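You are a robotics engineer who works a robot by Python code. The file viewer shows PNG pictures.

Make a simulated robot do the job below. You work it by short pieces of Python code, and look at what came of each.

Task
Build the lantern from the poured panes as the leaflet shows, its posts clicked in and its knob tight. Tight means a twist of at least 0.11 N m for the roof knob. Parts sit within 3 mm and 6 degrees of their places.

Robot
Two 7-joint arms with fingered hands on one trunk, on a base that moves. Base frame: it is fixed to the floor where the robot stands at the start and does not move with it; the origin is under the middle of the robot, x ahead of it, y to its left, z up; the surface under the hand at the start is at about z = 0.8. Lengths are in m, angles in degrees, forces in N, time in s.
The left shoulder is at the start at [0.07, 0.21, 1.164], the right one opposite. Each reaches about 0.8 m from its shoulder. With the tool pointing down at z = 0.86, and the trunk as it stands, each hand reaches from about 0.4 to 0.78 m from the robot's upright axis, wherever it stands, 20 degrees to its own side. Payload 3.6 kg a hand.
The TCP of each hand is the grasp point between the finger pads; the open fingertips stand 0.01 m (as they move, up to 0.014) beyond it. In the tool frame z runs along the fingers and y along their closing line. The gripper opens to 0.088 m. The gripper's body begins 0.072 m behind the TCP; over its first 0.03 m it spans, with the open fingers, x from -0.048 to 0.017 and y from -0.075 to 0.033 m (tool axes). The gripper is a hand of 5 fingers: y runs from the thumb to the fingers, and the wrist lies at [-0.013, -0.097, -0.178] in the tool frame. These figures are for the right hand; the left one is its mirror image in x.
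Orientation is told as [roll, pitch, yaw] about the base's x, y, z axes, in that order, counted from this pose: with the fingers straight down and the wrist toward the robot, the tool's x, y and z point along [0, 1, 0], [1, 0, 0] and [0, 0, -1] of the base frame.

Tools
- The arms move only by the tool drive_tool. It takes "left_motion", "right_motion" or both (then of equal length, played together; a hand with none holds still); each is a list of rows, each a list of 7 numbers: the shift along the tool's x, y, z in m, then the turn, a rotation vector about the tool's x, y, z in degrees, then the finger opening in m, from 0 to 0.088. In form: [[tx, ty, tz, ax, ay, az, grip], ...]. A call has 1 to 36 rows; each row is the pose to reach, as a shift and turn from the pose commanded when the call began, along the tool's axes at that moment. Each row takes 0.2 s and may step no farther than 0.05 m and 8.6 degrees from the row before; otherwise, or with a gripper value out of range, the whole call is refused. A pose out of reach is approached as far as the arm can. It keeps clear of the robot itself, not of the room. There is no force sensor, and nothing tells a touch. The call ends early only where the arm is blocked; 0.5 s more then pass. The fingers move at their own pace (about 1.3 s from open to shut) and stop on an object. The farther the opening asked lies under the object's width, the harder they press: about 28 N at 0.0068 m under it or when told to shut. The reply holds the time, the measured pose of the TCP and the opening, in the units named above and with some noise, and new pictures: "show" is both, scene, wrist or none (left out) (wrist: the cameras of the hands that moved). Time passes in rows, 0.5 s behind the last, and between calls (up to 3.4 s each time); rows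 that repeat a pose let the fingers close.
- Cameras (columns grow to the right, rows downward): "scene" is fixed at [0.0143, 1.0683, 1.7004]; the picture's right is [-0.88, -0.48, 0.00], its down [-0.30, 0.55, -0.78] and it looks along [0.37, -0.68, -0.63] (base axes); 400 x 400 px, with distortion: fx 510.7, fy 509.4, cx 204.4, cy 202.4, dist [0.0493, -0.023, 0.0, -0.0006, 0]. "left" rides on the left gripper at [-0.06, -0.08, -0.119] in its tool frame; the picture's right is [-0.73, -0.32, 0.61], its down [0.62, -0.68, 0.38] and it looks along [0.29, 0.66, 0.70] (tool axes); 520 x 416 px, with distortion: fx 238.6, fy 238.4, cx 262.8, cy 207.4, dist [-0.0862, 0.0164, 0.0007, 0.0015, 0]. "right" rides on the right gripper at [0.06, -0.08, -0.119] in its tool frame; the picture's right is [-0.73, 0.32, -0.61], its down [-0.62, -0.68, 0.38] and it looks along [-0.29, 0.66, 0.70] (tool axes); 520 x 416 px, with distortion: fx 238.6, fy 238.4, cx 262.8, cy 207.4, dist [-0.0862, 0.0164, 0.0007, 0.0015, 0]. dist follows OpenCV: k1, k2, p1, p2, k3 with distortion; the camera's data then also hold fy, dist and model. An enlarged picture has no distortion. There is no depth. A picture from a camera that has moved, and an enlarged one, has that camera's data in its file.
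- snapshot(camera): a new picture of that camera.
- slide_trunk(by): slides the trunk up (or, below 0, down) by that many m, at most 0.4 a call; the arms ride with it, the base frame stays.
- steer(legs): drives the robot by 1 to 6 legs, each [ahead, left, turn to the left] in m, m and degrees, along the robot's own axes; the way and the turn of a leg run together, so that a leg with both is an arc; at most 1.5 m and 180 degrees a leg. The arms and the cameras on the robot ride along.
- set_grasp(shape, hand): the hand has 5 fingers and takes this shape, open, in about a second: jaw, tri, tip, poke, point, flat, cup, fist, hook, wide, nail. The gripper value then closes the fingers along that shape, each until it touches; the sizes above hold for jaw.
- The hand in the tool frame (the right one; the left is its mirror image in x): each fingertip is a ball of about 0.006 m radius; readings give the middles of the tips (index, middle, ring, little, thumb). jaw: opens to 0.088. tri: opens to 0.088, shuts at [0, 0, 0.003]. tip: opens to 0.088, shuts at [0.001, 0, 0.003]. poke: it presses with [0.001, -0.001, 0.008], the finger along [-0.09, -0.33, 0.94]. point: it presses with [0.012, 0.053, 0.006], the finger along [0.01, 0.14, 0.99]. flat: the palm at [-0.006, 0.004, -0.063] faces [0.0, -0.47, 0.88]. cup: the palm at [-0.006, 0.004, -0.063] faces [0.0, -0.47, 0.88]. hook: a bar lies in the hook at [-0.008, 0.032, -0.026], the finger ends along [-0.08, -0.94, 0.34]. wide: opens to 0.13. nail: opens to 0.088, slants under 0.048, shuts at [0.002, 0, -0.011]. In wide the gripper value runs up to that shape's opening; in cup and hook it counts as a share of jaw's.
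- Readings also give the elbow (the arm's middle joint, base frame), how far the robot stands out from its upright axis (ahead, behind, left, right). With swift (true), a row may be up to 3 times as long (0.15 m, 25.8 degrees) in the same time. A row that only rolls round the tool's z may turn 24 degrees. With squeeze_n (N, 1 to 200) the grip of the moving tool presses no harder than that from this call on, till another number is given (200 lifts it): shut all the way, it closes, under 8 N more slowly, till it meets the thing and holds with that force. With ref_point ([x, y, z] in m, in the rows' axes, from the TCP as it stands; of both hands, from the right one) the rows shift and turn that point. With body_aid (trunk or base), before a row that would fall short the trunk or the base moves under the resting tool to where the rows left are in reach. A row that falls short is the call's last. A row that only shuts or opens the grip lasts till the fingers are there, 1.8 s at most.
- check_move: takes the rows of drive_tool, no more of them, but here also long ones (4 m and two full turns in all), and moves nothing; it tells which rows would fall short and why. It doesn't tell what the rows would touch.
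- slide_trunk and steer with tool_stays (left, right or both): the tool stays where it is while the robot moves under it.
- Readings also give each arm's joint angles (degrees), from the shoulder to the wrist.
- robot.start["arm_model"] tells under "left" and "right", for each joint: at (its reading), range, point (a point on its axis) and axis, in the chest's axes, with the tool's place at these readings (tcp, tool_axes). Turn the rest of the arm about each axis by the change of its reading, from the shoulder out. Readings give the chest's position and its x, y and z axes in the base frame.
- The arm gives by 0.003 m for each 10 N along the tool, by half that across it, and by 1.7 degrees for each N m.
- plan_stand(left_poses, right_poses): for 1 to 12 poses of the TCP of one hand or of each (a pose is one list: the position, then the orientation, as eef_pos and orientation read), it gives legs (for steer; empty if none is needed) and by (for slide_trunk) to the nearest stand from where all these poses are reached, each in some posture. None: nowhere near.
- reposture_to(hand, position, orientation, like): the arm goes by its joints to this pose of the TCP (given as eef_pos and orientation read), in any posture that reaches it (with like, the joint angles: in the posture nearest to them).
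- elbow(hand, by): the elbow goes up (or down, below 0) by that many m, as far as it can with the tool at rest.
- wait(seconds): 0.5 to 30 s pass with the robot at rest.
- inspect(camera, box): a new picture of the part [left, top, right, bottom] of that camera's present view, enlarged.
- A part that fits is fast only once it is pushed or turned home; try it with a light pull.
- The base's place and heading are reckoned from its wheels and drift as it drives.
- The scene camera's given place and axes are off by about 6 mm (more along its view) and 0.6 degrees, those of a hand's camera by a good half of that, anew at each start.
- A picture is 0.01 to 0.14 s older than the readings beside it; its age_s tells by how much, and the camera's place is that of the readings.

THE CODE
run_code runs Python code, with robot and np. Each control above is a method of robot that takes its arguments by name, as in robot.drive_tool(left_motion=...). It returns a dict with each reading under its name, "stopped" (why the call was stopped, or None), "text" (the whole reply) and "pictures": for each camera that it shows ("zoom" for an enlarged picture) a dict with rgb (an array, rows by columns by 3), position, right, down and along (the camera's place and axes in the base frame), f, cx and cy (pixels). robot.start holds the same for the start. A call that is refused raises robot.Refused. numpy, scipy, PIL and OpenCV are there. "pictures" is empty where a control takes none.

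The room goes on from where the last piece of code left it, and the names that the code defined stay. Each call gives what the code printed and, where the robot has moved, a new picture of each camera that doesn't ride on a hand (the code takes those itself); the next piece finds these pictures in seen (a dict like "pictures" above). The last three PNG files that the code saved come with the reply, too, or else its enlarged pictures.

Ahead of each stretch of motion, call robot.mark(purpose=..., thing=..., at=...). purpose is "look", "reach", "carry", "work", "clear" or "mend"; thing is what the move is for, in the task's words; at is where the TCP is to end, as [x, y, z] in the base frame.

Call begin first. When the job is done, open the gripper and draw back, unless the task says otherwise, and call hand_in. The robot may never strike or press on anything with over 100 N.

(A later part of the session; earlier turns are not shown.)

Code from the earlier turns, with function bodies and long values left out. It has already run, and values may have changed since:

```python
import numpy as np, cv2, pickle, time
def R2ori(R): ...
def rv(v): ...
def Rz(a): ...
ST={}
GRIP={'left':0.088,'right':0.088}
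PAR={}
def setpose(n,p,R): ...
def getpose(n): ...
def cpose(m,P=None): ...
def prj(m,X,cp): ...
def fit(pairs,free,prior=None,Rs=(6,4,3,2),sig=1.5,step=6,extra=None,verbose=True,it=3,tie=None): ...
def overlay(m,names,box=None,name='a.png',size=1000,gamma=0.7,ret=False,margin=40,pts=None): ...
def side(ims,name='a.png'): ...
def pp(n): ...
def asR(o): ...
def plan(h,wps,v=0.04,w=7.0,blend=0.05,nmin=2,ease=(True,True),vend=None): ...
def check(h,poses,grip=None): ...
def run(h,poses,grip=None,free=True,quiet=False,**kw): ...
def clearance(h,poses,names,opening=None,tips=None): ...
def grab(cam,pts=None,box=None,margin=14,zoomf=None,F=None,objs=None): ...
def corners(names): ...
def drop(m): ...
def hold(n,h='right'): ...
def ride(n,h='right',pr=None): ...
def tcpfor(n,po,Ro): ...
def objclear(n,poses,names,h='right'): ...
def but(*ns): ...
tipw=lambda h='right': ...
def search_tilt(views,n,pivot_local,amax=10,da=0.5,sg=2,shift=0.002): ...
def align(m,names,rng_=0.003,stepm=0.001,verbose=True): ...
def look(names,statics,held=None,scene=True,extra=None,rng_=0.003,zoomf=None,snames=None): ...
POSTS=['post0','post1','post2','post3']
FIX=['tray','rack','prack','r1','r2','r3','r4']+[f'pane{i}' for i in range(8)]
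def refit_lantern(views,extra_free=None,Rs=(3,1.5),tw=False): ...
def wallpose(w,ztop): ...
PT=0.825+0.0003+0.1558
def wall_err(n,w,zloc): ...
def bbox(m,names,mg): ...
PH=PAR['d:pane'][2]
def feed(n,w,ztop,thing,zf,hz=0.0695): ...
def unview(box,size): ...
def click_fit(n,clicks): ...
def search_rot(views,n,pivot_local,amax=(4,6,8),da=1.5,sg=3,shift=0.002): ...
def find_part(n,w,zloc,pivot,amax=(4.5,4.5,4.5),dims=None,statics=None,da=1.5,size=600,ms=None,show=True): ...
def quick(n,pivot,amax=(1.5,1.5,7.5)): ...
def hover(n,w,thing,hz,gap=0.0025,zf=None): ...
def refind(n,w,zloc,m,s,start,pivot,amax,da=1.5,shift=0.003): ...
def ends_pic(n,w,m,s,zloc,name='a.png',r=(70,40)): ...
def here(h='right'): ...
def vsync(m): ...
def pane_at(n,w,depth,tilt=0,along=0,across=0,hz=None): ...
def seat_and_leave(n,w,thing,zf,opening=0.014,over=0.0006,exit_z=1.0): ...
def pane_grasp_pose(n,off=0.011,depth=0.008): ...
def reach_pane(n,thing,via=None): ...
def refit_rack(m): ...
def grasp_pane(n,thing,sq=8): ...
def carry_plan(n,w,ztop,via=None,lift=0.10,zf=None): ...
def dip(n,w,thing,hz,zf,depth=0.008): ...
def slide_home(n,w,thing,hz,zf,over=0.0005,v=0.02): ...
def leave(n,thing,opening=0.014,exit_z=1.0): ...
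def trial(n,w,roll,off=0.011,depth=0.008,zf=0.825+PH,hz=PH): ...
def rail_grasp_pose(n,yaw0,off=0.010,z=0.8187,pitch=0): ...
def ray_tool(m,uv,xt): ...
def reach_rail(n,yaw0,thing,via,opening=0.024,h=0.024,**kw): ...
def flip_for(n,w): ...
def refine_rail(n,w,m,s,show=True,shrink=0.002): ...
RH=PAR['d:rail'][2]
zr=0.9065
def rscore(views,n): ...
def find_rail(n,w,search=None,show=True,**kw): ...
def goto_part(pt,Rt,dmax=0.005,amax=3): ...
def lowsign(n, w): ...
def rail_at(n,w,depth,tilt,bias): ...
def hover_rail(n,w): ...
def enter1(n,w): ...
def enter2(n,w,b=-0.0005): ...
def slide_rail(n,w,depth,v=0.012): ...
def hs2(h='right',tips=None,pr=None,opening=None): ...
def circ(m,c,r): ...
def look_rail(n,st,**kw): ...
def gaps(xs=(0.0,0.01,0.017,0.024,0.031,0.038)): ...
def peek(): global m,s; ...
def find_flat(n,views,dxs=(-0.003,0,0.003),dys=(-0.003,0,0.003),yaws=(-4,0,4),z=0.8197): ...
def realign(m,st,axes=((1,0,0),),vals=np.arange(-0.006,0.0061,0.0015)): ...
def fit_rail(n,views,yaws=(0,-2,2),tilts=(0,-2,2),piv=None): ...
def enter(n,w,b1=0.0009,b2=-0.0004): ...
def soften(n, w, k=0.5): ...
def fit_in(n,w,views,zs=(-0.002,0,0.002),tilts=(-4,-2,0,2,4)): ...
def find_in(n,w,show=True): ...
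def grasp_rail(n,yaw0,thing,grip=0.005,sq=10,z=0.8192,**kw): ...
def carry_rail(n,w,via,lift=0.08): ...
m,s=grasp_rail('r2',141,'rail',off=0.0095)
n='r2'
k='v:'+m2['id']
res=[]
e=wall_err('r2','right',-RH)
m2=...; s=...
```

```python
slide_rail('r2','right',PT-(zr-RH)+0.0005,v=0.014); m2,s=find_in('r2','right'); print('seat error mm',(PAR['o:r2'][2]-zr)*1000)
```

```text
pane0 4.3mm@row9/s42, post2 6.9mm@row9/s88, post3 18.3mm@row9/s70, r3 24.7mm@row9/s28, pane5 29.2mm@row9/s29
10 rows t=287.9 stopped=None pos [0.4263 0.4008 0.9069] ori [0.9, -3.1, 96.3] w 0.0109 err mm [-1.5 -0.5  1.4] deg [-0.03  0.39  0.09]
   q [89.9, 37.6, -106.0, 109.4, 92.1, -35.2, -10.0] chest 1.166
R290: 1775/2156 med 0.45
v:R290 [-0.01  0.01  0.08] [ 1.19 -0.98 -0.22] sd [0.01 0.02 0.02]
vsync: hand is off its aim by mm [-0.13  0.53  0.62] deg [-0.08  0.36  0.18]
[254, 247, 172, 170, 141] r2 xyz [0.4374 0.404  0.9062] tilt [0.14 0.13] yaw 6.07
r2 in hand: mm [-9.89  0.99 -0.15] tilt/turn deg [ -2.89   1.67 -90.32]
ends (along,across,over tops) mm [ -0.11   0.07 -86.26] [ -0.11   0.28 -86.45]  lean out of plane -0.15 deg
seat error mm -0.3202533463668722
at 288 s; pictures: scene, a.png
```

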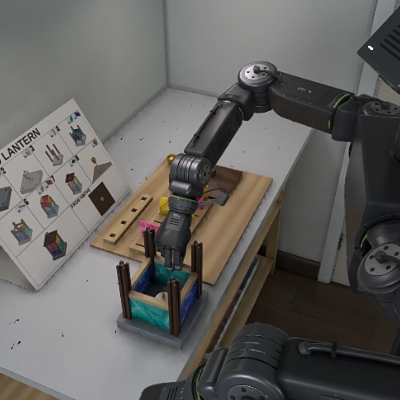

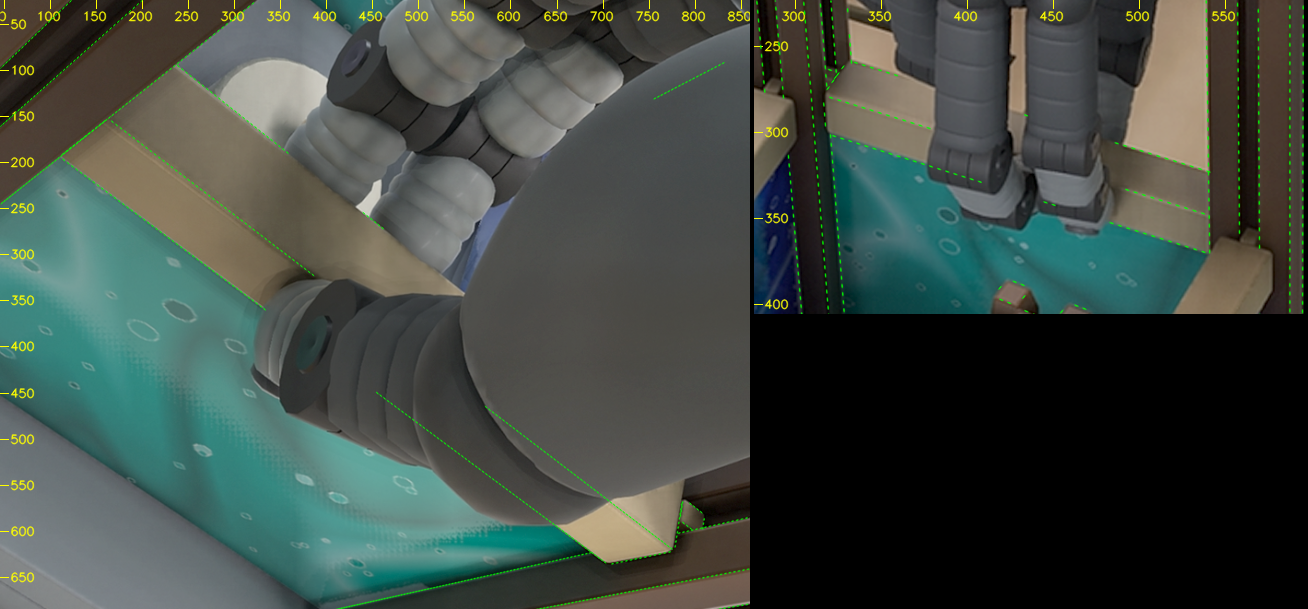

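```python
leave('r2','rail',opening=0.02)
def pane_grasp_pose(n,off=0.0,depth=0.009):
    p,R=getpose(n); Rg=R@asR(90); return p+R@[0,0,-depth]+Rg[:,0]*off-Rg@np.array([0.001,0.0009,0.0005]),Rg
s=grab('scene',corners(['pane1','pane4','pane7'])); ns=[n for n in FIX if n.startswith('pane')]
fit([(s,n) for n in ns],{'o:'+n:[1,3] for n in ns},Rs=(5,3,2),it=2); drop(s)
PAR['o:pane1'][4]=np.radians(-0.6)
for n in ns: print(pp(n))
def reach_pane(n,thing,via=None):
    g,Rg=pane_grasp_pose(n); up=-Rg[:,2]; pre=g+up*0.025; p0=here()[0]
    ps=plan('right',(via or [(p0+[0.045,-0.075,0.005],None,0.05)])+[(pre+up*0.05,Rg,0.04),(pre,Rg)])
    c=check('right',ps+[(g,Rg)]); assert c.startswith('every'),c
    cl=clearance('right',ps,but(),0.009); print(cl); assert float(cl.split()[1].split('mm')[0])>4
    robot.mark(purpose='reach',thing=thing,at=[float(x) for x in g])
    run('right',ps,0.009,free=False); print(ST['right_fingertips'])
    m=grab('right',corners([n,'rack'])); s=grab('scene',corners(['base']+POSTS))
    align(m,FIX+['base']+POSTS); vsync(m)
    refit_lantern([s]); drop(s)
    s=grab('scene',corners([n])); fit([(m,n),(s,n)],{'o:'+n:range(6)},Rs=(7,4,2)); print(pp(n))
    overlay(m,but(),size=700,box=bbox(m,[n],150),pts=prj(m,tipw(),cpose(m))); drop(m); drop(s); return m,s
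m,s=reach_pane('pane1','pink pane',[(np.array([0.47,0.345,1.005]),None,0.04)])
```

```text
9 rows t=290.9 stopped=None pos [0.4267 0.3983 1.0006] ori [0.9, -3.1, 96.3] w 0.0211 err mm [-1.  -3.6  0.6] deg [ 0.05  0.03 -0.09]
   q [99.4, 39.5, -100.2, 111.9, 102.4, -43.8, -9.8] chest 1.167
S293: 197/228 med 0.23
pane1 xyz [0.5514 0.2942 0.8781] tilt [-6.27 -0.6 ] yaw 5.69
pane4 xyz [0.5614 0.1906 0.878 ] tilt [1.26 0.  ] yaw 5.66
pane6 xyz [0.5675 0.1291 0.878 ] tilt [-0.46  0.  ] yaw 5.64
pane7 xyz [0.5707 0.0972 0.878 ] tilt [-0.25  0.  ] yaw 5.51
pane1 8.8mm@row9/s42, post3 31.9mm@row0/s29, post2 33.4mm@row2/s42, rack 61.7mm@row9/s42, tray 75.7mm@row9/s42
10 rows t=293.8 stopped=None pos [0.5522 0.2948 0.894 ] ori [0.0, 6.1, 95.3] w 0.0083 err mm [-0.1 -0.5 -0.6] deg [ 0.2  -0.01 -0.39]
   q [88.2, 44.7, -102.1, 89.2, 109.4, -51.6, -41.6] chest 1.163
[[0.0073, 0.0109, 0.0037], [-0.0066, 0.0112, 0.0046], [-0.0212, -0.005, -0.0463], [-0.0305, -0.0068, -0.0517], [0.0005, -0.0112, 0.0025]]
R294: 401/467 med 0.24
v:R294 [-0.15 -0.06 -0.03] [-0.84  0.97 -0.42] sd [0.06 0.06 0.11]
vsync: hand is off its aim by mm [ 0.08  0.77 -0.32] deg [ 0.04 -0.1  -0.4 ]
S295: 1435/1549 med 0.33
base xyz [0.4318 0.4585 0.825 ] tilt [0. 0.] yaw 5.94 [ 0.2643 -3.8386  0.2297  0.407 ]
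R294: 139/177 med 0.29  S296: 69/80 med 0.21
pane1 xyz [0.5514 0.2942 0.878 ] tilt [-5.34 -0.51] yaw 5.61
at 294 s; pictures: scene, a.png
```

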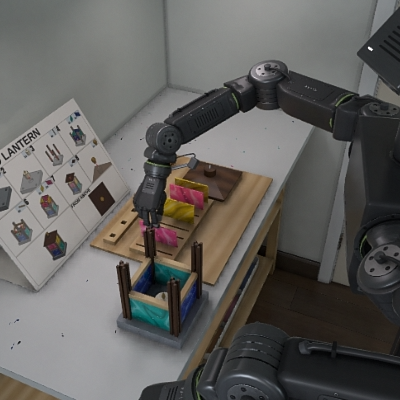

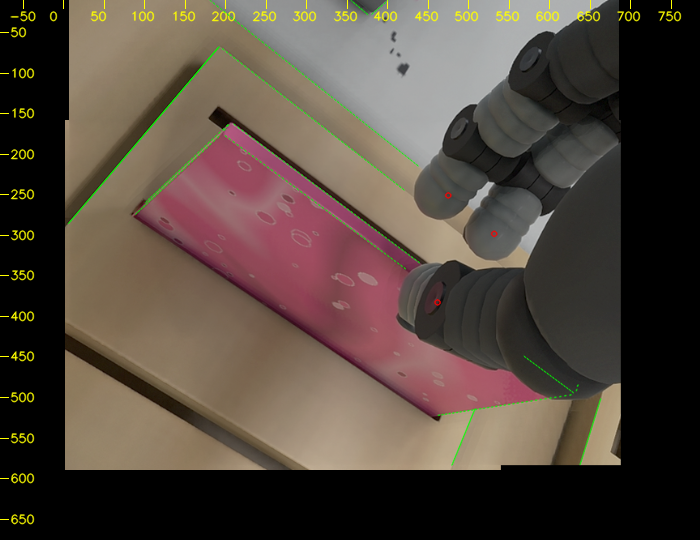

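```python
def grasp_pane(n,thing,sq=8):
    g,Rg=pane_grasp_pose(n); up=-Rg[:,2]; robot.mark(purpose='reach',thing=thing,at=[float(v) for v in g])
    ps=plan('right',[(g+up*0.017,Rg,0.004),(g,Rg)],v=0.012)
    run('right',ps+[ps[-1]],[GRIP['right']]*len(ps)+[0.0],free=False,squeeze_n=sq); print(ST['right_fingertips'])
    FIX.remove(n)
    m,s=look([n,'rack'],FIX+['base']+POSTS,extra=tipw()[[0,1,4]],snames=[n])
    print(search_tilt([m,s],n,[0,0,-0.062],4,0.5,sg=1,shift=0.001))
    fit([(m,n),(s,n)],{'o:'+n:range(6)},Rs=(6,4,2)); print(pp(n)); hold(n)
    side([overlay(m,[n],size=500,ret=True,margin=100),overlay(s,[n],size=500,ret=True,margin=60)]); drop(m); drop(s)
zu=zr+0.0003+PH+0.0003
def carry_plan2(n,w,gap=0.010,via=None,lift=0.10):
    p0,Rh=here(); p,Rw=wallpose(w,PT+gap+PH); pt,Rt=tcpfor(n,p,Rw); up=getpose(n)[1][:,2]
    wps=[(p0+up*0.03,Rh,0.01),(p0+up*0.03+[0,0,lift-0.03],None,0.04)]+(via or [(np.r_[0.75*p0[:2]+0.25*pt[:2],pt[2]+0.012],None,0.05)])+[(pt+[0,0,0.012],Rt,0.012),(pt,Rt)]
    ps=plan('right',wps); fin=[(pt-[0,0,d],Rt) for d in np.linspace(0.02,PT+gap+PH-zu,6)]
    print(len(ps),np.round(R2ori(Rt),1),check('right',ps+fin)[:250].split('\n')[0]); print('hand:',clearance('right',ps,but(n))); print('down:',clearance('right',fin,but(n))); print('part:',objclear(n,ps[2:],but()))
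    print(np.round([p for p,_ in ps],3)[::2].tolist()); return ps,pt
grasp_pane('pane1','pink pane'); ps,pt=carry_plan2('pane1','far')
```

```text
7 rows t=296.7 stopped=None pos [0.5509 0.2907 0.8711] ori [0.1, 5.1, 95.7] w 0.0000 err mm [-1.7 -1.9  1.5] deg [0.26 0.11 0.08]
   q [84.7, 45.0, -101.5, 88.0, 109.3, -49.5, -44.6] chest 1.163
[[0.0079, 0.0051, 0.0041], [-0.008, 0.006, 0.0028], [-0.0214, -0.006, -0.0508], [-0.0302, -0.007, -0.056], [0.0001, -0.0072, 0.0024]]
R297: 312/333 med 0.11
v:R297 [ 0.05 -0.03  0.05] [ 0.14  0.25 -0.79] sd [0.08 0.16 0.14]
vsync: hand is off its aim by mm [-0.58 -0.28  0.38] deg [ 0.24 -0.08  0.14]
(array([ 0.   ,  0.   , -0.001]), np.float64(2.0), np.float64(0.5))
R297: 150/156 med 0.19  S298: 68/75 med 0.29
pane1 xyz [0.5518 0.2919 0.8782] tilt [-3.24 -0.71] yaw 5.88
pane1 in hand: mm [ 0.25 -1.14 -8.06] tilt/turn deg [  1.22  -1.68 -89.88]
18 [0.3 1.8 5.8] every row is in reach
hand: rack 43.4mm@row0/s29, tray 57.5mm@row0/s29, post0 73.1mm@row17/s29, post2 73.9mm@row17/s42, pane4 86.3mm@row0/s10
down: post2 20.0mm@row5/s64, post0 31.1mm@row5/s26, r4 50.7mm@row5/s29, pane2 62.6mm@row5/s29, r1 66.2mm@row5/s29
part: post0 10.2mm@row15, post2 10.2mm@row15, rack 40.7mm@row0, tray 54.7mm@row0, prack 68.2mm@row0
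[[0.552, 0.293, 0.877], [0.552, 0.294, 0.924], [0.55, 0.299, 0.976], [0.544, 0.313, 1.014], [0.537, 0.332, 1.044], [0.527, 0.358, 1.061], [0.513, 0.396, 1.064], [0.497, 0.438, 1.064], [0.488, 0.464, 1.057]]
at 297 s; pictures: scene, a.png
```

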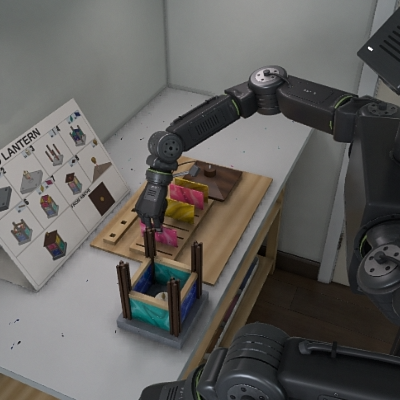

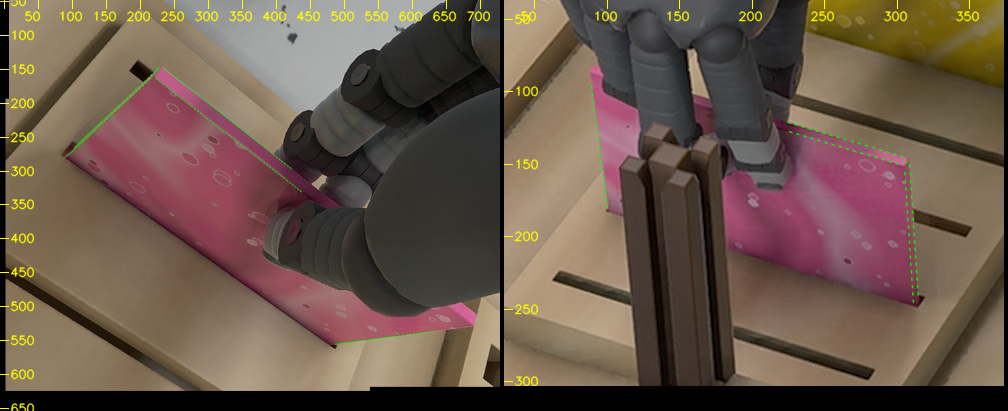

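```python
robot.mark(purpose='carry',thing='pink pane',at=[float(pt[0]),float(pt[1]),float(zu-0.008)])
run('right',ps,free=False); ride('pane1')
m,s=find_part('pane1','far',-PH,[0,0,-0.011],amax=(6,6,9))
```

```text
18 rows t=301.0 stopped=None pos [0.4862 0.462  1.0545] ori [0.3, 1.9, 6.1] w 0.0006 err mm [-1.2 -2.1  2. ] deg [0.01 0.06 0.27]
   q [124.6, 7.1, -117.2, 95.9, 86.9, -69.6, 99.7] chest 1.165
R299: 1779/2343 med 0.60
v:R299 [0.02 0.   0.11] [-0.29 -0.02 -0.35] sd [0.03 0.03 0.06]
vsync: hand is off its aim by mm [-1.22 -2.04  0.53] deg [-0.22  0.05  0.22]
search (array([ 0.001, -0.001, -0.001]), np.float64(-6.0), np.float64(1.5), np.float64(0.0))
R299: 294/324 med 0.23  S300: 173/177 med 0.15
vsync: hand is off its aim by mm [-0.02 -0.   -0.05] deg [ 0.   -0.01 -0.  ]
pane1 xyz [0.487  0.4614 1.0606] tilt [0.17 5.79] yaw -83.51 sd [0.08 0.06 0.12]
pane1 in hand: mm [-0.75  0.54 -7.73] tilt/turn deg [ -2.44   3.57 -89.5 ]
ends (along,across,over tops) mm [ 1.95 -7.14 11.15] [ 1.93 -6.27  9.73]  lean out of plane 5.74 deg
at 301 s; pictures: scene, a.png
```

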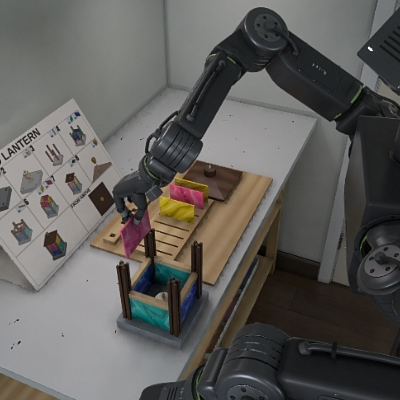

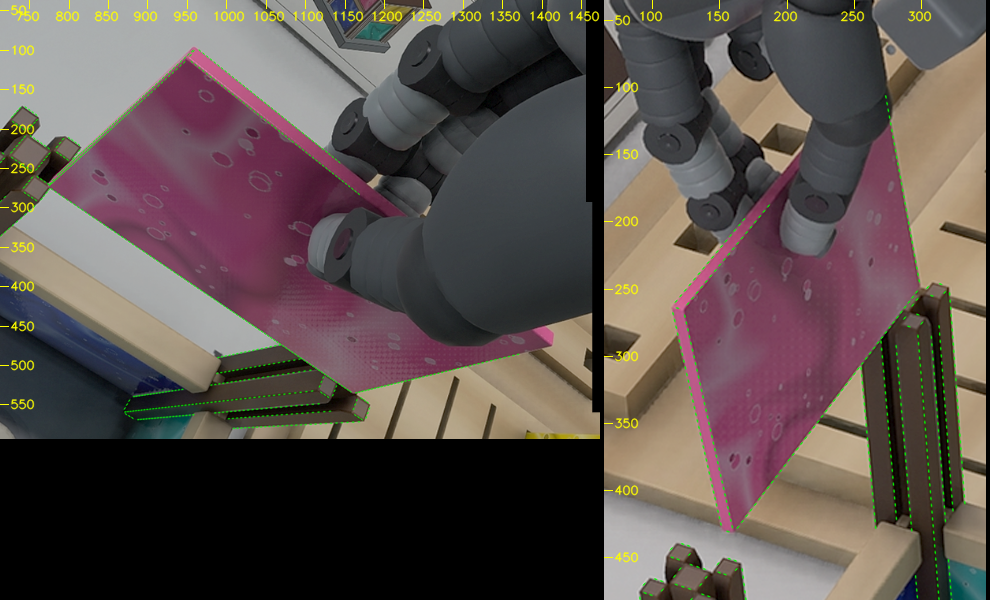

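```python
hover('pane1','far','pink pane',PH,gap=0.002,zf=zu)
m,s=find_part('pane1','far',-PH,[0,0,-0.011],amax=(3,3,3))
```

```text
2 rows t=301.8 stopped=None pos [0.4857 0.4653 1.0448] ori [-0.5, -3.5, 5.5] w 0.0006 err mm [-0.7  0.4 -0. ] deg [0.18 0.35 0.01]
   q [125.2, 4.7, -119.2, 98.3, 81.3, -70.0, 106.3] chest 1.165
R301: 1684/2257 med 0.61
v:R301 [-0.02  0.07  0.05] [-1.28 -0.19 -0.19] sd [0.03 0.03 0.05]
vsync: hand is off its aim by mm [0.26 0.3  0.09] deg [ 0.05  0.33 -0.03]
search (array([0., 0., 0.]), np.float64(0.0), np.float64(0.0), np.float64(0.0))
R301: 298/322 med 0.19  S302: 162/167 med 0.13
vsync: hand is off its aim by mm [ 0.01  0.03 -0.05] deg [-0.02  0.02  0.01]
pane1 xyz [0.487  0.4646 1.0526] tilt [-0.13  0.77] yaw -84.04 sd [0.08 0.05 0.11]
pane1 in hand: mm [-0.73  0.69 -7.68] tilt/turn deg [ -2.88   3.81 -89.45]
ends (along,across,over tops) mm [-0.25 -0.46  1.95] [-0.25 -0.42  2.05]  lean out of plane 0.78 deg
at 302 s; pictures: scene, a.png
```

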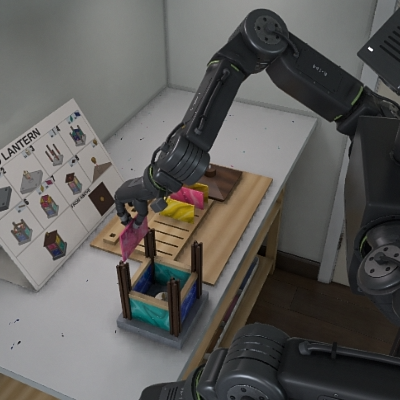

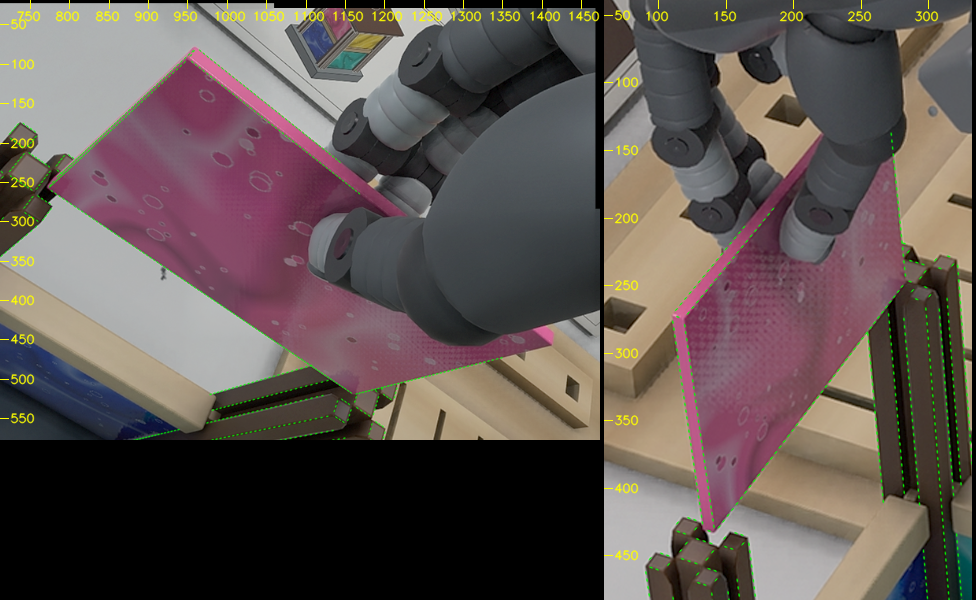

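```python
def finish_pane(n,w,thing,zf):
    dip(n,w,thing,PH,zf); m,s=find_part(n,w,-PH,[0,0,-0.011],amax=(4.5,4.5,4.5))
    e=wall_err(n,w,-PH)
    if all(abs(x[0])<1.5 and abs(x[1])<1.3 and x[2]<-5.5 for x in e): return slide_home(n,w,thing,PH,zf)
    print('NOT IN'); return m,s
m,s=finish_pane('pane1','far','pink pane',zu)
```

```text
3 rows t=302.8 stopped=None pos [0.4864 0.4648 1.035 ] ori [-0.9, -4.4, 5.5] w 0.0006 err mm [ 0.1 -0.1  0.2] deg [-0.3  -0.16  0.02]
   q [124.5, 4.2, -120.1, 99.1, 79.4, -69.9, 108.2] chest 1.165
R303: 1612/2250 med 0.68
v:R303 [-0.08  0.12  0.03] [-0.76 -1.68 -1.17] sd [0.03 0.03 0.05]
vsync: hand is off its aim by mm [ 0.51 -0.79 -0.08] deg [-0.33 -0.01  0.05]
search (array([0., 0., 0.]), np.float64(0.0), np.float64(0.0), np.float64(0.0))
R303: 301/318 med 0.18  S304: 151/157 med 0.15
vsync: hand is off its aim by mm [-0.02  0.08  0.  ] deg [-0.02  0.   -0.01]
pane1 xyz [0.4865 0.464  1.043 ] tilt [-0.28 -0.02] yaw -84.03 sd [0.08 0.05 0.12]
pane1 in hand: mm [-0.23  0.3  -8.26] tilt/turn deg [ -2.81   3.85 -89.46]
ends (along,across,over tops) mm [ 0.54 -0.05 -7.77] [ 0.54 -0.   -7.29]  lean out of plane 0.01 deg
ends (along,across,over tops) mm [ 0.54 -0.05 -7.77] [ 0.54 -0.   -7.29]  lean out of plane 0.01 deg
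post2 20.5mm@row7/s64, post0 31.1mm@row7/s25, r4 51.3mm@row7/s16, pane2 63.3mm@row7/s16, r2 67.1mm@row7/s42
8 rows t=304.7 stopped=None pos [0.4877 0.4656 0.9689] ori [-0.2, -4.5, 5.4] w 0.0007 err mm [0.9 1.2 1.1] deg [ 0.47 -0.2  -0.04]
   q [117.9, 1.4, -124.9, 99.6, 71.3, -67.0, 116.5] chest 1.165
R305: 1334/1943 med 0.67
v:R305 [-0.08  0.04 -0.01] [-0.97  0.02 -1.01] sd [0.01 0.02 0.04]
vsync: hand is off its aim by mm [-0.66  1.03  0.33] deg [ 0.31 -0.23 -0.04]
R305: 136/154 med 0.09  S306: 59/61 med 0.12
pane1 xyz [0.486  0.4645 0.9765] tilt [0.16 0.16] yaw -83.83 seat error mm -0.04
ends (along,across,over tops) mm [ -0.52  -0.79 -73.89] [ -0.52  -0.4  -74.18]  lean out of plane 0.14 deg
at 305 s; pictures: scene, a.png
```

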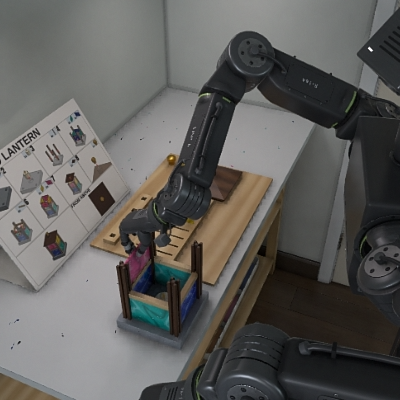

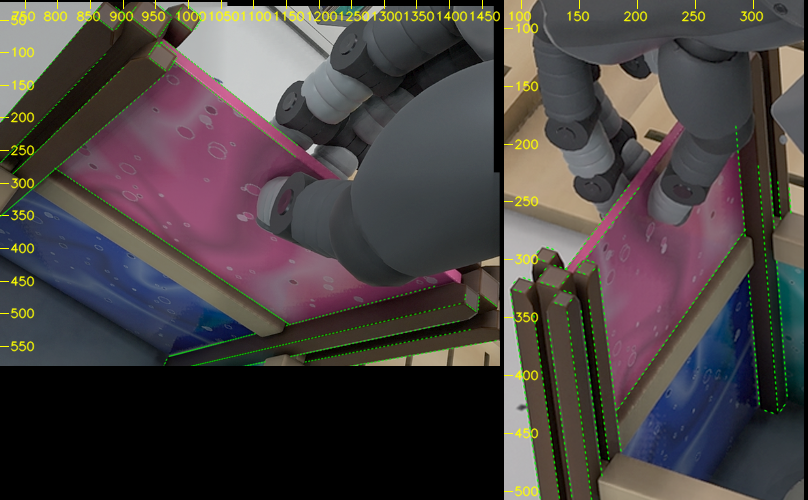

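```python
leave('pane1','pink pane',exit_z=1.003)
s=grab('scene',corners(['pane4','pane7'])); ns=[n for n in FIX if n.startswith('pane')]
for n in ns: print(search_tilt([s],n,[0,0,-0.062],5,0.5,sg=1,shift=0.0001) if False else '',end='')
fit([(s,n) for n in ns],{'o:'+n:[1,3] for n in ns},Rs=(9,5,3,2),it=2); drop(s)
for n in ns: print(pp(n))
m,s=reach_pane('pane4','yellow pane',[(np.array([0.515,0.39,1.008]),None,0.05)])
```

```text
6 rows t=307.2 stopped=None pos [0.4872 0.4644 1.0037] ori [-0.2, -4.5, 5.5] w 0.0142 err mm [ 1.1 -1.   0.7] deg [0.16 0.03 0.1 ]
   q [121.7, 3.0, -122.6, 100.0, 75.3, -68.0, 112.8] chest 1.165
S307: 27/33 med 0.26
pane4 xyz [0.5614 0.1884 0.878 ] tilt [4.16 0.  ] yaw 5.66
pane6 xyz [0.5675 0.13   0.878 ] tilt [-1.23  0.  ] yaw 5.64
pane7 xyz [0.5707 0.0972 0.878 ] tilt [-0.25  0.  ] yaw 5.51
pane4 8.0mm@row17/s29, post2 15.6mm@row2/s16, pane1 18.1mm@row0/s16, pane6 39.8mm@row17/s16, post0 42.5mm@row0/s29
18 rows t=311.4 stopped=None pos [0.5634 0.1864 0.8929] ori [-0.4, -4.2, 95.4] w 0.0098 err mm [ 0.9 -0.  -1.5] deg [ 0.06  0.02 -0.28]
   q [89.9, 61.5, -108.4, 89.2, 131.0, -49.5, -70.9] chest 1.166
[[0.0062, 0.0102, 0.0036], [-0.0076, 0.0101, 0.0033], [-0.0213, -0.0058, -0.0459], [-0.03, -0.007, -0.0522], [0.0001, -0.0113, 0.0023]]
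R308: 685/1244 med 0.34
v:R308 [-0.09  0.15 -0.07] [-0.01 -0.04  0.39] sd [0.04 0.02 0.05]
vsync: hand is off its aim by mm [ 1.47  1.46 -1.91] deg [-0.06 -0.02 -0.19]
S309: 1388/1507 med 0.32
base xyz [0.4318 0.4585 0.825 ] tilt [0. 0.] yaw 5.92 [ 0.2643 -3.8386  0.2297  0.407 ]
R308: 150/192 med 0.34  S310: 89/97 med 0.40
pane4 xyz [0.562  0.1871 0.878 ] tilt [5.19 0.61] yaw 5.63
at 311 s; pictures: scene, a.png
```

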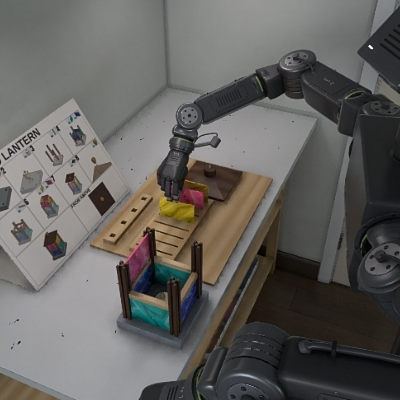

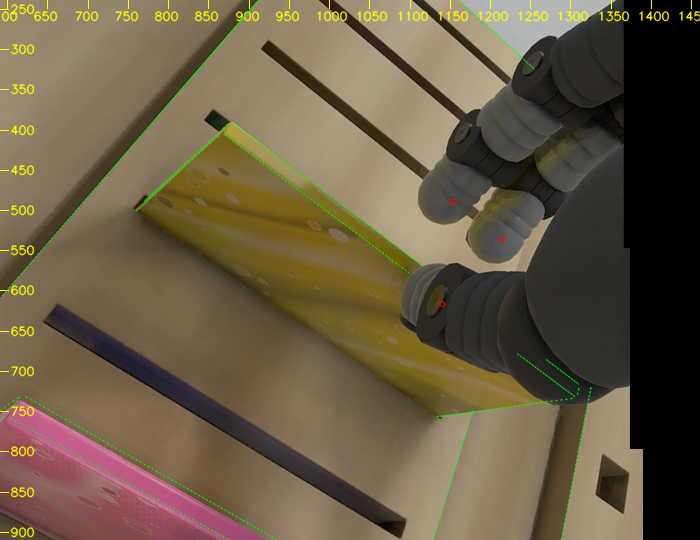

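```python
grasp_pane('pane4','yellow pane'); ps,pt=carry_plan2('pane4','left',via=[(np.array([0.525,0.28,1.067]),None,0.05)])
```

```text
7 rows t=313.9 stopped=None pos [0.5621 0.1863 0.8699] ori [0.3, -5.4, 95.9] w 0.0000 err mm [-0.9 -0.8  0.5] deg [0.16 0.22 0.29]
   q [85.3, 60.5, -106.9, 86.5, 133.4, -48.9, -75.4] chest 1.166
[[0.0082, 0.0065, 0.0041], [-0.0069, 0.006, 0.0027], [-0.0213, -0.0064, -0.0487], [-0.0307, -0.0068, -0.0544], [-0.0007, -0.0064, 0.0029]]
R311: 729/1114 med 0.38
v:R311 [-0.06  0.02 -0.05] [-0.39  1.09 -0.88] sd [0.02 0.01 0.05]
vsync: hand is off its aim by mm [-0.    0.34 -0.52] deg [0.13 0.11 0.28]
(array([0.   , 0.   , 0.001]), np.float64(1.0), np.float64(0.0))
R311: 140/167 med 0.20  S312: 76/80 med 0.37
pane4 xyz [0.5619 0.1867 0.8779] tilt [5.46 0.54] yaw 5.68
pane4 in hand: mm [ 1.23  0.24 -9.01] tilt/turn deg [ -0.07  -0.27 -90.22]
17 [ 0.2  0.1 96.1] every row is in reach
hand: pane6 38.3mm@row0/s10, rack 43.2mm@row0/s16, tray 57.2mm@row0/s16, pane7 66.3mm@row0/s4, post1 72.7mm@row16/s29
down: post0 18.8mm@row5/s63, pane1 23.6mm@row5/s64, post1 31.2mm@row5/s26, r1 50.1mm@row5/s29, pane3 62.0mm@row5/s29
part: post1 10.2mm@row14, post0 10.2mm@row14, pane1 15.3mm@row14, post2 25.1mm@row8, post3 37.9mm@row9
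[[0.563, 0.187, 0.876], [0.563, 0.185, 0.921], [0.555, 0.206, 0.99], [0.534, 0.257, 1.042], [0.507, 0.323, 1.066], [0.478, 0.393, 1.065], [0.449, 0.461, 1.064], [0.431, 0.505, 1.064], [0.427, 0.513, 1.052]]
at 314 s; pictures: scene, a.png
```

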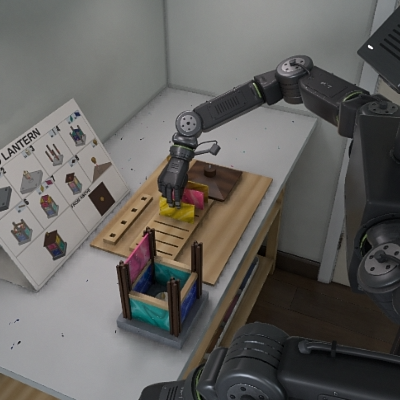

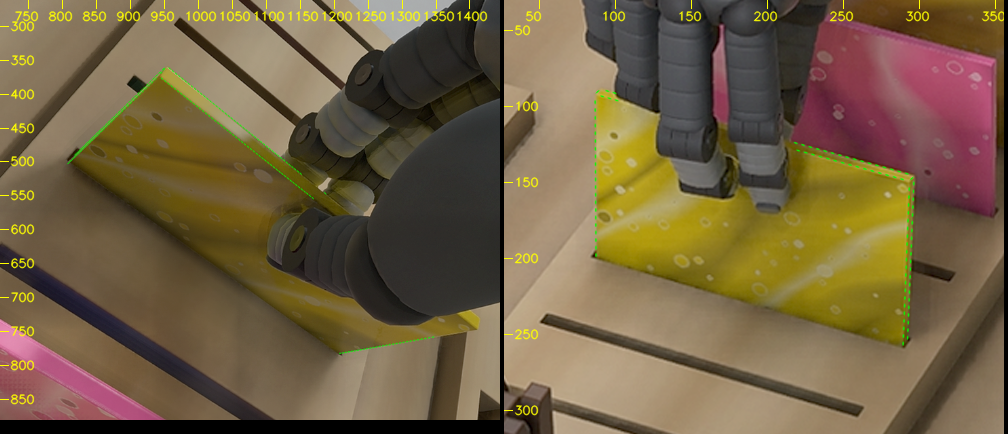

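```python
robot.mark(purpose='carry',thing='yellow pane',at=[float(pt[0]),float(pt[1]),float(zu-0.008)])
run('right',ps,free=False); ride('pane4')
m,s=find_part('pane4','left',-PH,[0,0,-0.011],amax=(7.5,6,6))
```

```text
17 rows t=317.8 stopped=None pos [0.4261 0.511  1.0556] ori [0.4, 0.2, 95.9] w 0.0000 err mm [-1.2 -2.1  4.1] deg [-0.1   0.17 -0.24]
   q [113.8, 15.0, -108.2, 91.1, 120.3, -42.4, -11.3] chest 1.165
R313: 1610/2106 med 0.52
v:R313 [-0.13  0.04  0.03] [ 0.27 -0.89  0.1 ] sd [0.04 0.04 0.05]
vsync: hand is off its aim by mm [-0.31 -1.08  2.85] deg [-0.07  0.03 -0.26]
search (array([ 0.001,  0.   , -0.001]), np.float64(-4.5), np.float64(0.0), np.float64(0.0))
R313: 278/325 med 0.30  S314: 187/188 med 0.32
vsync: hand is off its aim by mm [-0.01 -0.03  0.01] deg [ 0.01 -0.    0.01]
pane4 xyz [0.4262 0.5133 1.0627] tilt [-4.41 -1.16] yaw 5.69 sd [0.06 0.05 0.06]
pane4 in hand: mm [ 0.71  1.35 -8.28] tilt/turn deg [ -4.15   2.64 -90.17]
ends (along,across,over tops) mm [ 0.94 -5.24 11.73] [ 0.93 -5.59 12.96]  lean out of plane 4.51 deg
at 318 s; pictures: scene, a.png
```

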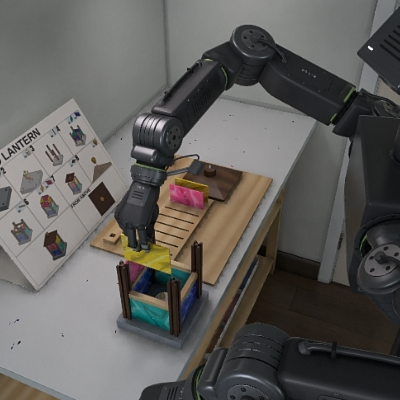

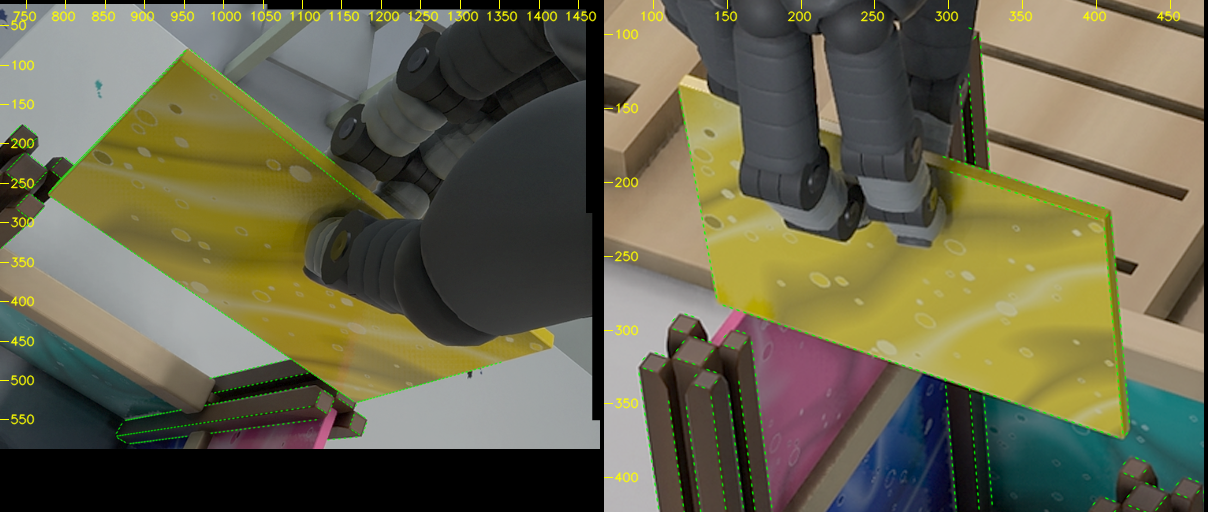

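```python
def put_pane(n,w,thing,zf):
    hover(n,w,thing,PH,gap=0.002,zf=zf); m,s=find_part(n,w,-PH,[0,0,-0.011],amax=(3,3,3))
    e=wall_err(n,w,-PH)
    if all(abs(x[0])<1.4 and abs(x[1])<1.6 and x[2]>0.3 for x in e): return finish_pane(n,w,thing,zf)
    print('NOT LINED UP'); return m,s
m,s=put_pane('pane4','left','yellow pane',zu)
```

```text
3 rows t=319.0 stopped=None pos [0.4274 0.5123 1.0441] ori [1.1, -4.4, 96.0] w 0.0000 err mm [ 0.7 -0.3 -0.1] deg [ 0.06  0.16 -0.09]
   q [111.0, 17.7, -107.9, 93.6, 118.7, -37.4, -12.0] chest 1.165
R315: 1496/1934 med 0.62
v:R315 [ 0.02 -0.06  0.01] [ 0.12  0.08 -0.09] sd [0.04 0.04 0.04]
vsync: hand is off its aim by mm [ 0.94 -0.11 -0.86] deg [ 0.   -0.01 -0.18]
search (array([0., 0., 0.]), np.float64(0.0), np.float64(0.0), np.float64(0.0))
R315: 284/328 med 0.36  S316: 194/194 med 0.35
vsync: hand is off its aim by mm [-0.01 -0.01 -0.02] deg [ 0.03 -0.01  0.01]
pane4 xyz [0.427  0.5132 1.0516] tilt [-0.26 -0.09] yaw 5.73 sd [0.06 0.05 0.06]
pane4 in hand: mm [ 0.74  1.48 -8.22] tilt/turn deg [ -4.42   2.84 -90.18]
ends (along,across,over tops) mm [ 0.95 -0.25  1.01] [ 0.95 -0.58  1.12]  lean out of plane 0.27 deg
ends (along,across,over tops) mm [ 0.95 -0.25  1.01] [ 0.95 -0.58  1.12]  lean out of plane 0.27 deg
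3 rows t=320.2 stopped=None pos [0.4251 0.5121 1.0357] ori [0.8, -4.8, 96.5] w 0.0000 err mm [-1.7 -0.4  1.5] deg [ 0.19 -0.18  0.37]
   q [110.7, 17.7, -108.9, 94.2, 118.9, -35.6, -12.9] chest 1.164
R317: 1427/1915 med 0.56
v:R317 [-0.01 -0.03  0.01] [ 0.61 -0.   -0.9 ] sd [0.04 0.04 0.04]
vsync: hand is off its aim by mm [-0.09  0.24  0.05] deg [ 0.3  -0.2   0.39]
search (array([0., 0., 0.]), np.float64(0.0), np.float64(0.0), np.float64(0.0))
R317: 278/323 med 0.32  S318: 182/185 med 0.32
vsync: hand is off its aim by mm [-0.12 -0.06  0.06] deg [ 0.03 -0.06 -0.04]
pane4 xyz [0.4258 0.5134 1.0427] tilt [ 0.09 -0.22] yaw 6.22 sd [0.06 0.05 0.06]
pane4 in hand: mm [ 0.73  1.48 -8.27] tilt/turn deg [ -4.55   3.08 -90.23]
ends (along,across,over tops) mm [ 0.04 -0.03 -8.03] [ 0.04  0.49 -7.65]  lean out of plane -0.07 deg
ends (along,across,over tops) mm [ 0.04 -0.03 -8.03] [ 0.04  0.49 -7.65]  lean out of plane -0.07 deg
post0 18.6mm@row7/s64, pane1 23.0mm@row7/s64, post1 31.6mm@row7/s25, r1 50.4mm@row7/s29, pane3 62.2mm@row7/s29
8 rows t=322.2 stopped=None pos [0.426  0.511  0.9686] ori [1.0, -4.6, 96.0] w 0.0000 err mm [-0.8 -1.5  0.9] deg [-0.26  0.04 -0.17]
   q [105.6, 16.0, -114.7, 94.4, 113.7, -28.1, -11.6] chest 1.166
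R319: 1414/2024 med 0.51
v:R319 [-0.01 -0.03  0.02] [ 1.72 -0.94  0.23] sd [0.02 0.02 0.02]
vsync: hand is off its aim by mm [0.07 0.02 0.35] deg [-0.27 -0.01 -0.21]
R319: 142/149 med 0.25  S320: 77/77 med 0.23
pane4 xyz [0.426  0.5132 0.9764] tilt [-0.41  0.12] yaw 6.60 seat error mm -0.14
ends (along,across,over tops) mm [ -0.29  -1.11 -73.99] [ -0.29   0.05 -74.28]  lean out of plane 0.39 deg
at 322 s; pictures: scene, a.png
```

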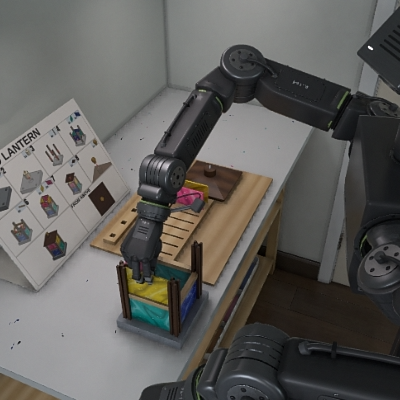

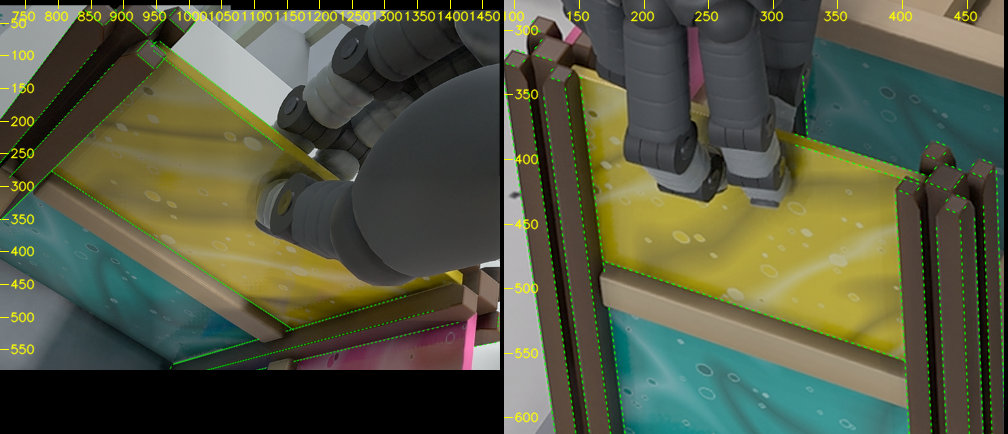

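```python
leave('pane4','yellow pane',exit_z=1.003)
def rack_leans():
    ns=[n for n in FIX if n.startswith('pane')]; s=grab('scene',corners(ns))
    for n in ns:
        p,R=getpose(n); pv=p+R@[0,0,-0.062]; yaw=np.degrees(PAR['o:'+n][5]); res=[]
        for t in np.arange(-6,6.1,1.5):
            Rn=Rz(yaw)@rv([np.radians(t),0,0]); setpose(n,pv+Rn@[0,0,0.062],Rn); fit([(s,n)],{'o:'+n:[0,1,3]},Rs=(4,2),it=2,verbose=False); res.append((rscore([s],n),PAR['o:'+n].copy()))
        res.sort(key=lambda a:-a[0]); PAR['o:'+n]=res[0][1]; print(pp(n),[int(a[0]) for a in res[:4]])
    overlay(s,ns,size=500,name='b.png'); drop(s)
rack_leans()
```

```text
6 rows t=324.6 stopped=None pos [0.4249 0.5117 1.0036] ori [1.0, -4.5, 96.0] w 0.0139 err mm [-1.9 -0.8  0.6] deg [-0.09  0.05  0.05]
   q [108.0, 17.1, -111.3, 94.6, 115.4, -32.4, -11.4] chest 1.166
pane6 xyz [0.5678 0.1291 0.8781] tilt [-0.7  0. ] yaw 5.64 [46, 45, 34, 34]
pane7 xyz [0.5709 0.0972 0.878 ] tilt [-1.08 -0.14] yaw 5.51 [46, 46, 43, 38]
at 325 s; pictures: scene, b.png
```

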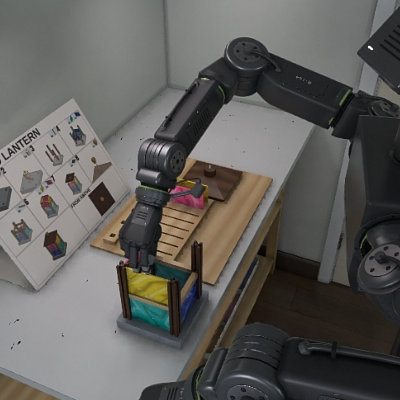

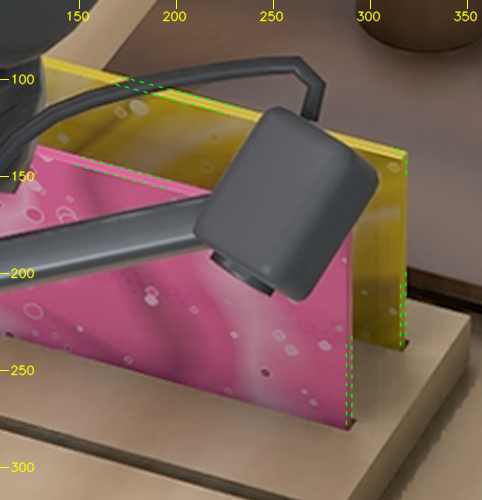

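```python
m,s=reach_pane('pane6','pink pane',[(np.array([0.465,0.39,1.012]),None,0.05)])
fit([(m,'pane7')],{'o:pane7':[1,3]},Rs=(9,5,2)); print(pp('pane7')); drop(m)
g,Rg=pane_grasp_pose('pane6'); print(clearance('right',[(g,Rg)],but('pane6'),0.009))
```

```text
pane6 8.4mm@row15/s29, pane7 17.4mm@row15/s16, pane4 17.7mm@row0/s29, post2 23.7mm@row4/s42, pane1 30.2mm@row4/s42
16 rows t=328.1 stopped=None pos [0.5674 0.1276 0.8939] ori [0.5, 0.6, 95.7] w 0.0083 err mm [-1.4 -0.9 -0.7] deg [0.05 0.44 0.06]
   q [92.6, 65.8, -110.6, 87.1, 129.0, -56.2, -73.4] chest 1.165
[[0.007, 0.0104, 0.0044], [-0.0068, 0.0096, 0.0034], [-0.021, -0.006, -0.0464], [-0.0299, -0.0068, -0.0515], [-0.0006, -0.011, 0.0015]]
R322: 869/968 med 0.24
v:R322 [-0.1   0.13  0.03] [0.03 0.72 0.66] sd [0.04 0.02 0.06]
vsync: hand is off its aim by mm [-0.61  0.21 -1.95] deg [0.06 0.37 0.05]
S323: 1318/1436 med 0.34
base xyz [0.4318 0.4585 0.825 ] tilt [0. 0.] yaw 5.92 [ 0.2643 -3.8386  0.2297  0.407 ]
R322: 144/189 med 0.17  S324: 86/92 med 0.38
pane6 xyz [0.5677 0.129  0.8781] tilt [-0.14  0.1 ] yaw 5.66
R322: 266/271 med 0.24
pane7 xyz [0.5709 0.0972 0.878 ] tilt [ 0.13 -0.14] yaw 5.51
pane7 11.2mm@row0/s13, rack 36.4mm@row0/s29, tray 50.4mm@row0/s29, prack 98.2mm@row0/s42, post2 240.2mm@row0/s34
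at 328 s; pictures: scene, a.png
```

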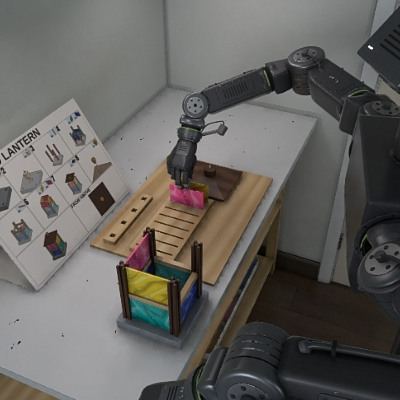

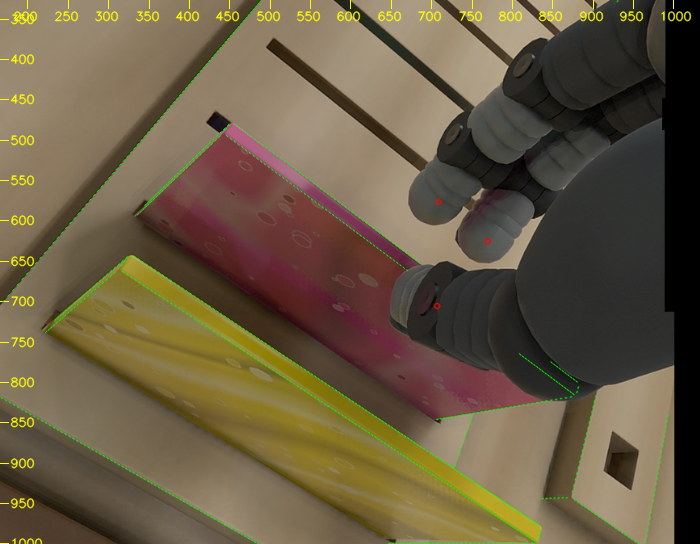

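```python
grasp_pane('pane6','pink pane'); ps,pt=carry_plan2('pane6','near')
```

```text
7 rows t=330.7 stopped=None pos [0.5676 0.1268 0.8698] ori [0.0, 0.4, 95.7] w 0.0000 err mm [-1.2 -1.4  0.2] deg [-0.26 -0.14  0.04]
   q [89.0, 65.1, -110.1, 85.8, 129.4, -53.6, -75.9] chest 1.165
[[0.0075, 0.0054, 0.0033], [-0.0076, 0.0052, 0.0027], [-0.0207, -0.0061, -0.0513], [-0.0306, -0.0065, -0.0559], [-0.0009, -0.0069, 0.0022]]
R325: 766/803 med 0.18
v:R325 [0.04 0.05 0.1 ] [-0.01  0.47 -0.82] sd [0.03 0.02 0.05]
vsync: hand is off its aim by mm [-0.44  0.29 -0.21] deg [-0.29 -0.22  0.02]
(array([0.001, 0.001, 0.001]), np.float64(2.5), np.float64(-0.5))
R325: 147/159 med 0.22  S326: 72/75 med 0.35
pane6 xyz [0.5679 0.1276 0.8787] tilt [ 1.16 -0.39] yaw 6.25
pane6 in hand: mm [ 0.5  -0.83 -9.25] tilt/turn deg [  0.86  -1.56 -89.43]
19 [0.4 1.5 5.4] every row is in reach
hand: pane7 15.3mm@row0/s14, rack 44.2mm@row0/s29, tray 58.2mm@row0/s29, post3 73.0mm@row18/s42, post1 73.1mm@row18/s29
down: post3 18.8mm@row5/s63, post1 31.2mm@row5/s26, pane4 38.4mm@row5/s25, r3 50.4mm@row5/s29, pane5 62.9mm@row5/s29
part: post1 10.2mm@row16, post3 10.2mm@row16, pane4 15.5mm@row16, pane7 26.3mm@row0, rack 42.0mm@row0
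[[0.568, 0.128, 0.876], [0.568, 0.128, 0.925], [0.556, 0.149, 0.994], [0.532, 0.19, 1.039], [0.506, 0.234, 1.062], [0.477, 0.284, 1.063], [0.445, 0.339, 1.063], [0.408, 0.401, 1.063], [0.383, 0.444, 1.063], [0.378, 0.452, 1.051]]
at 331 s; pictures: scene, a.png
```

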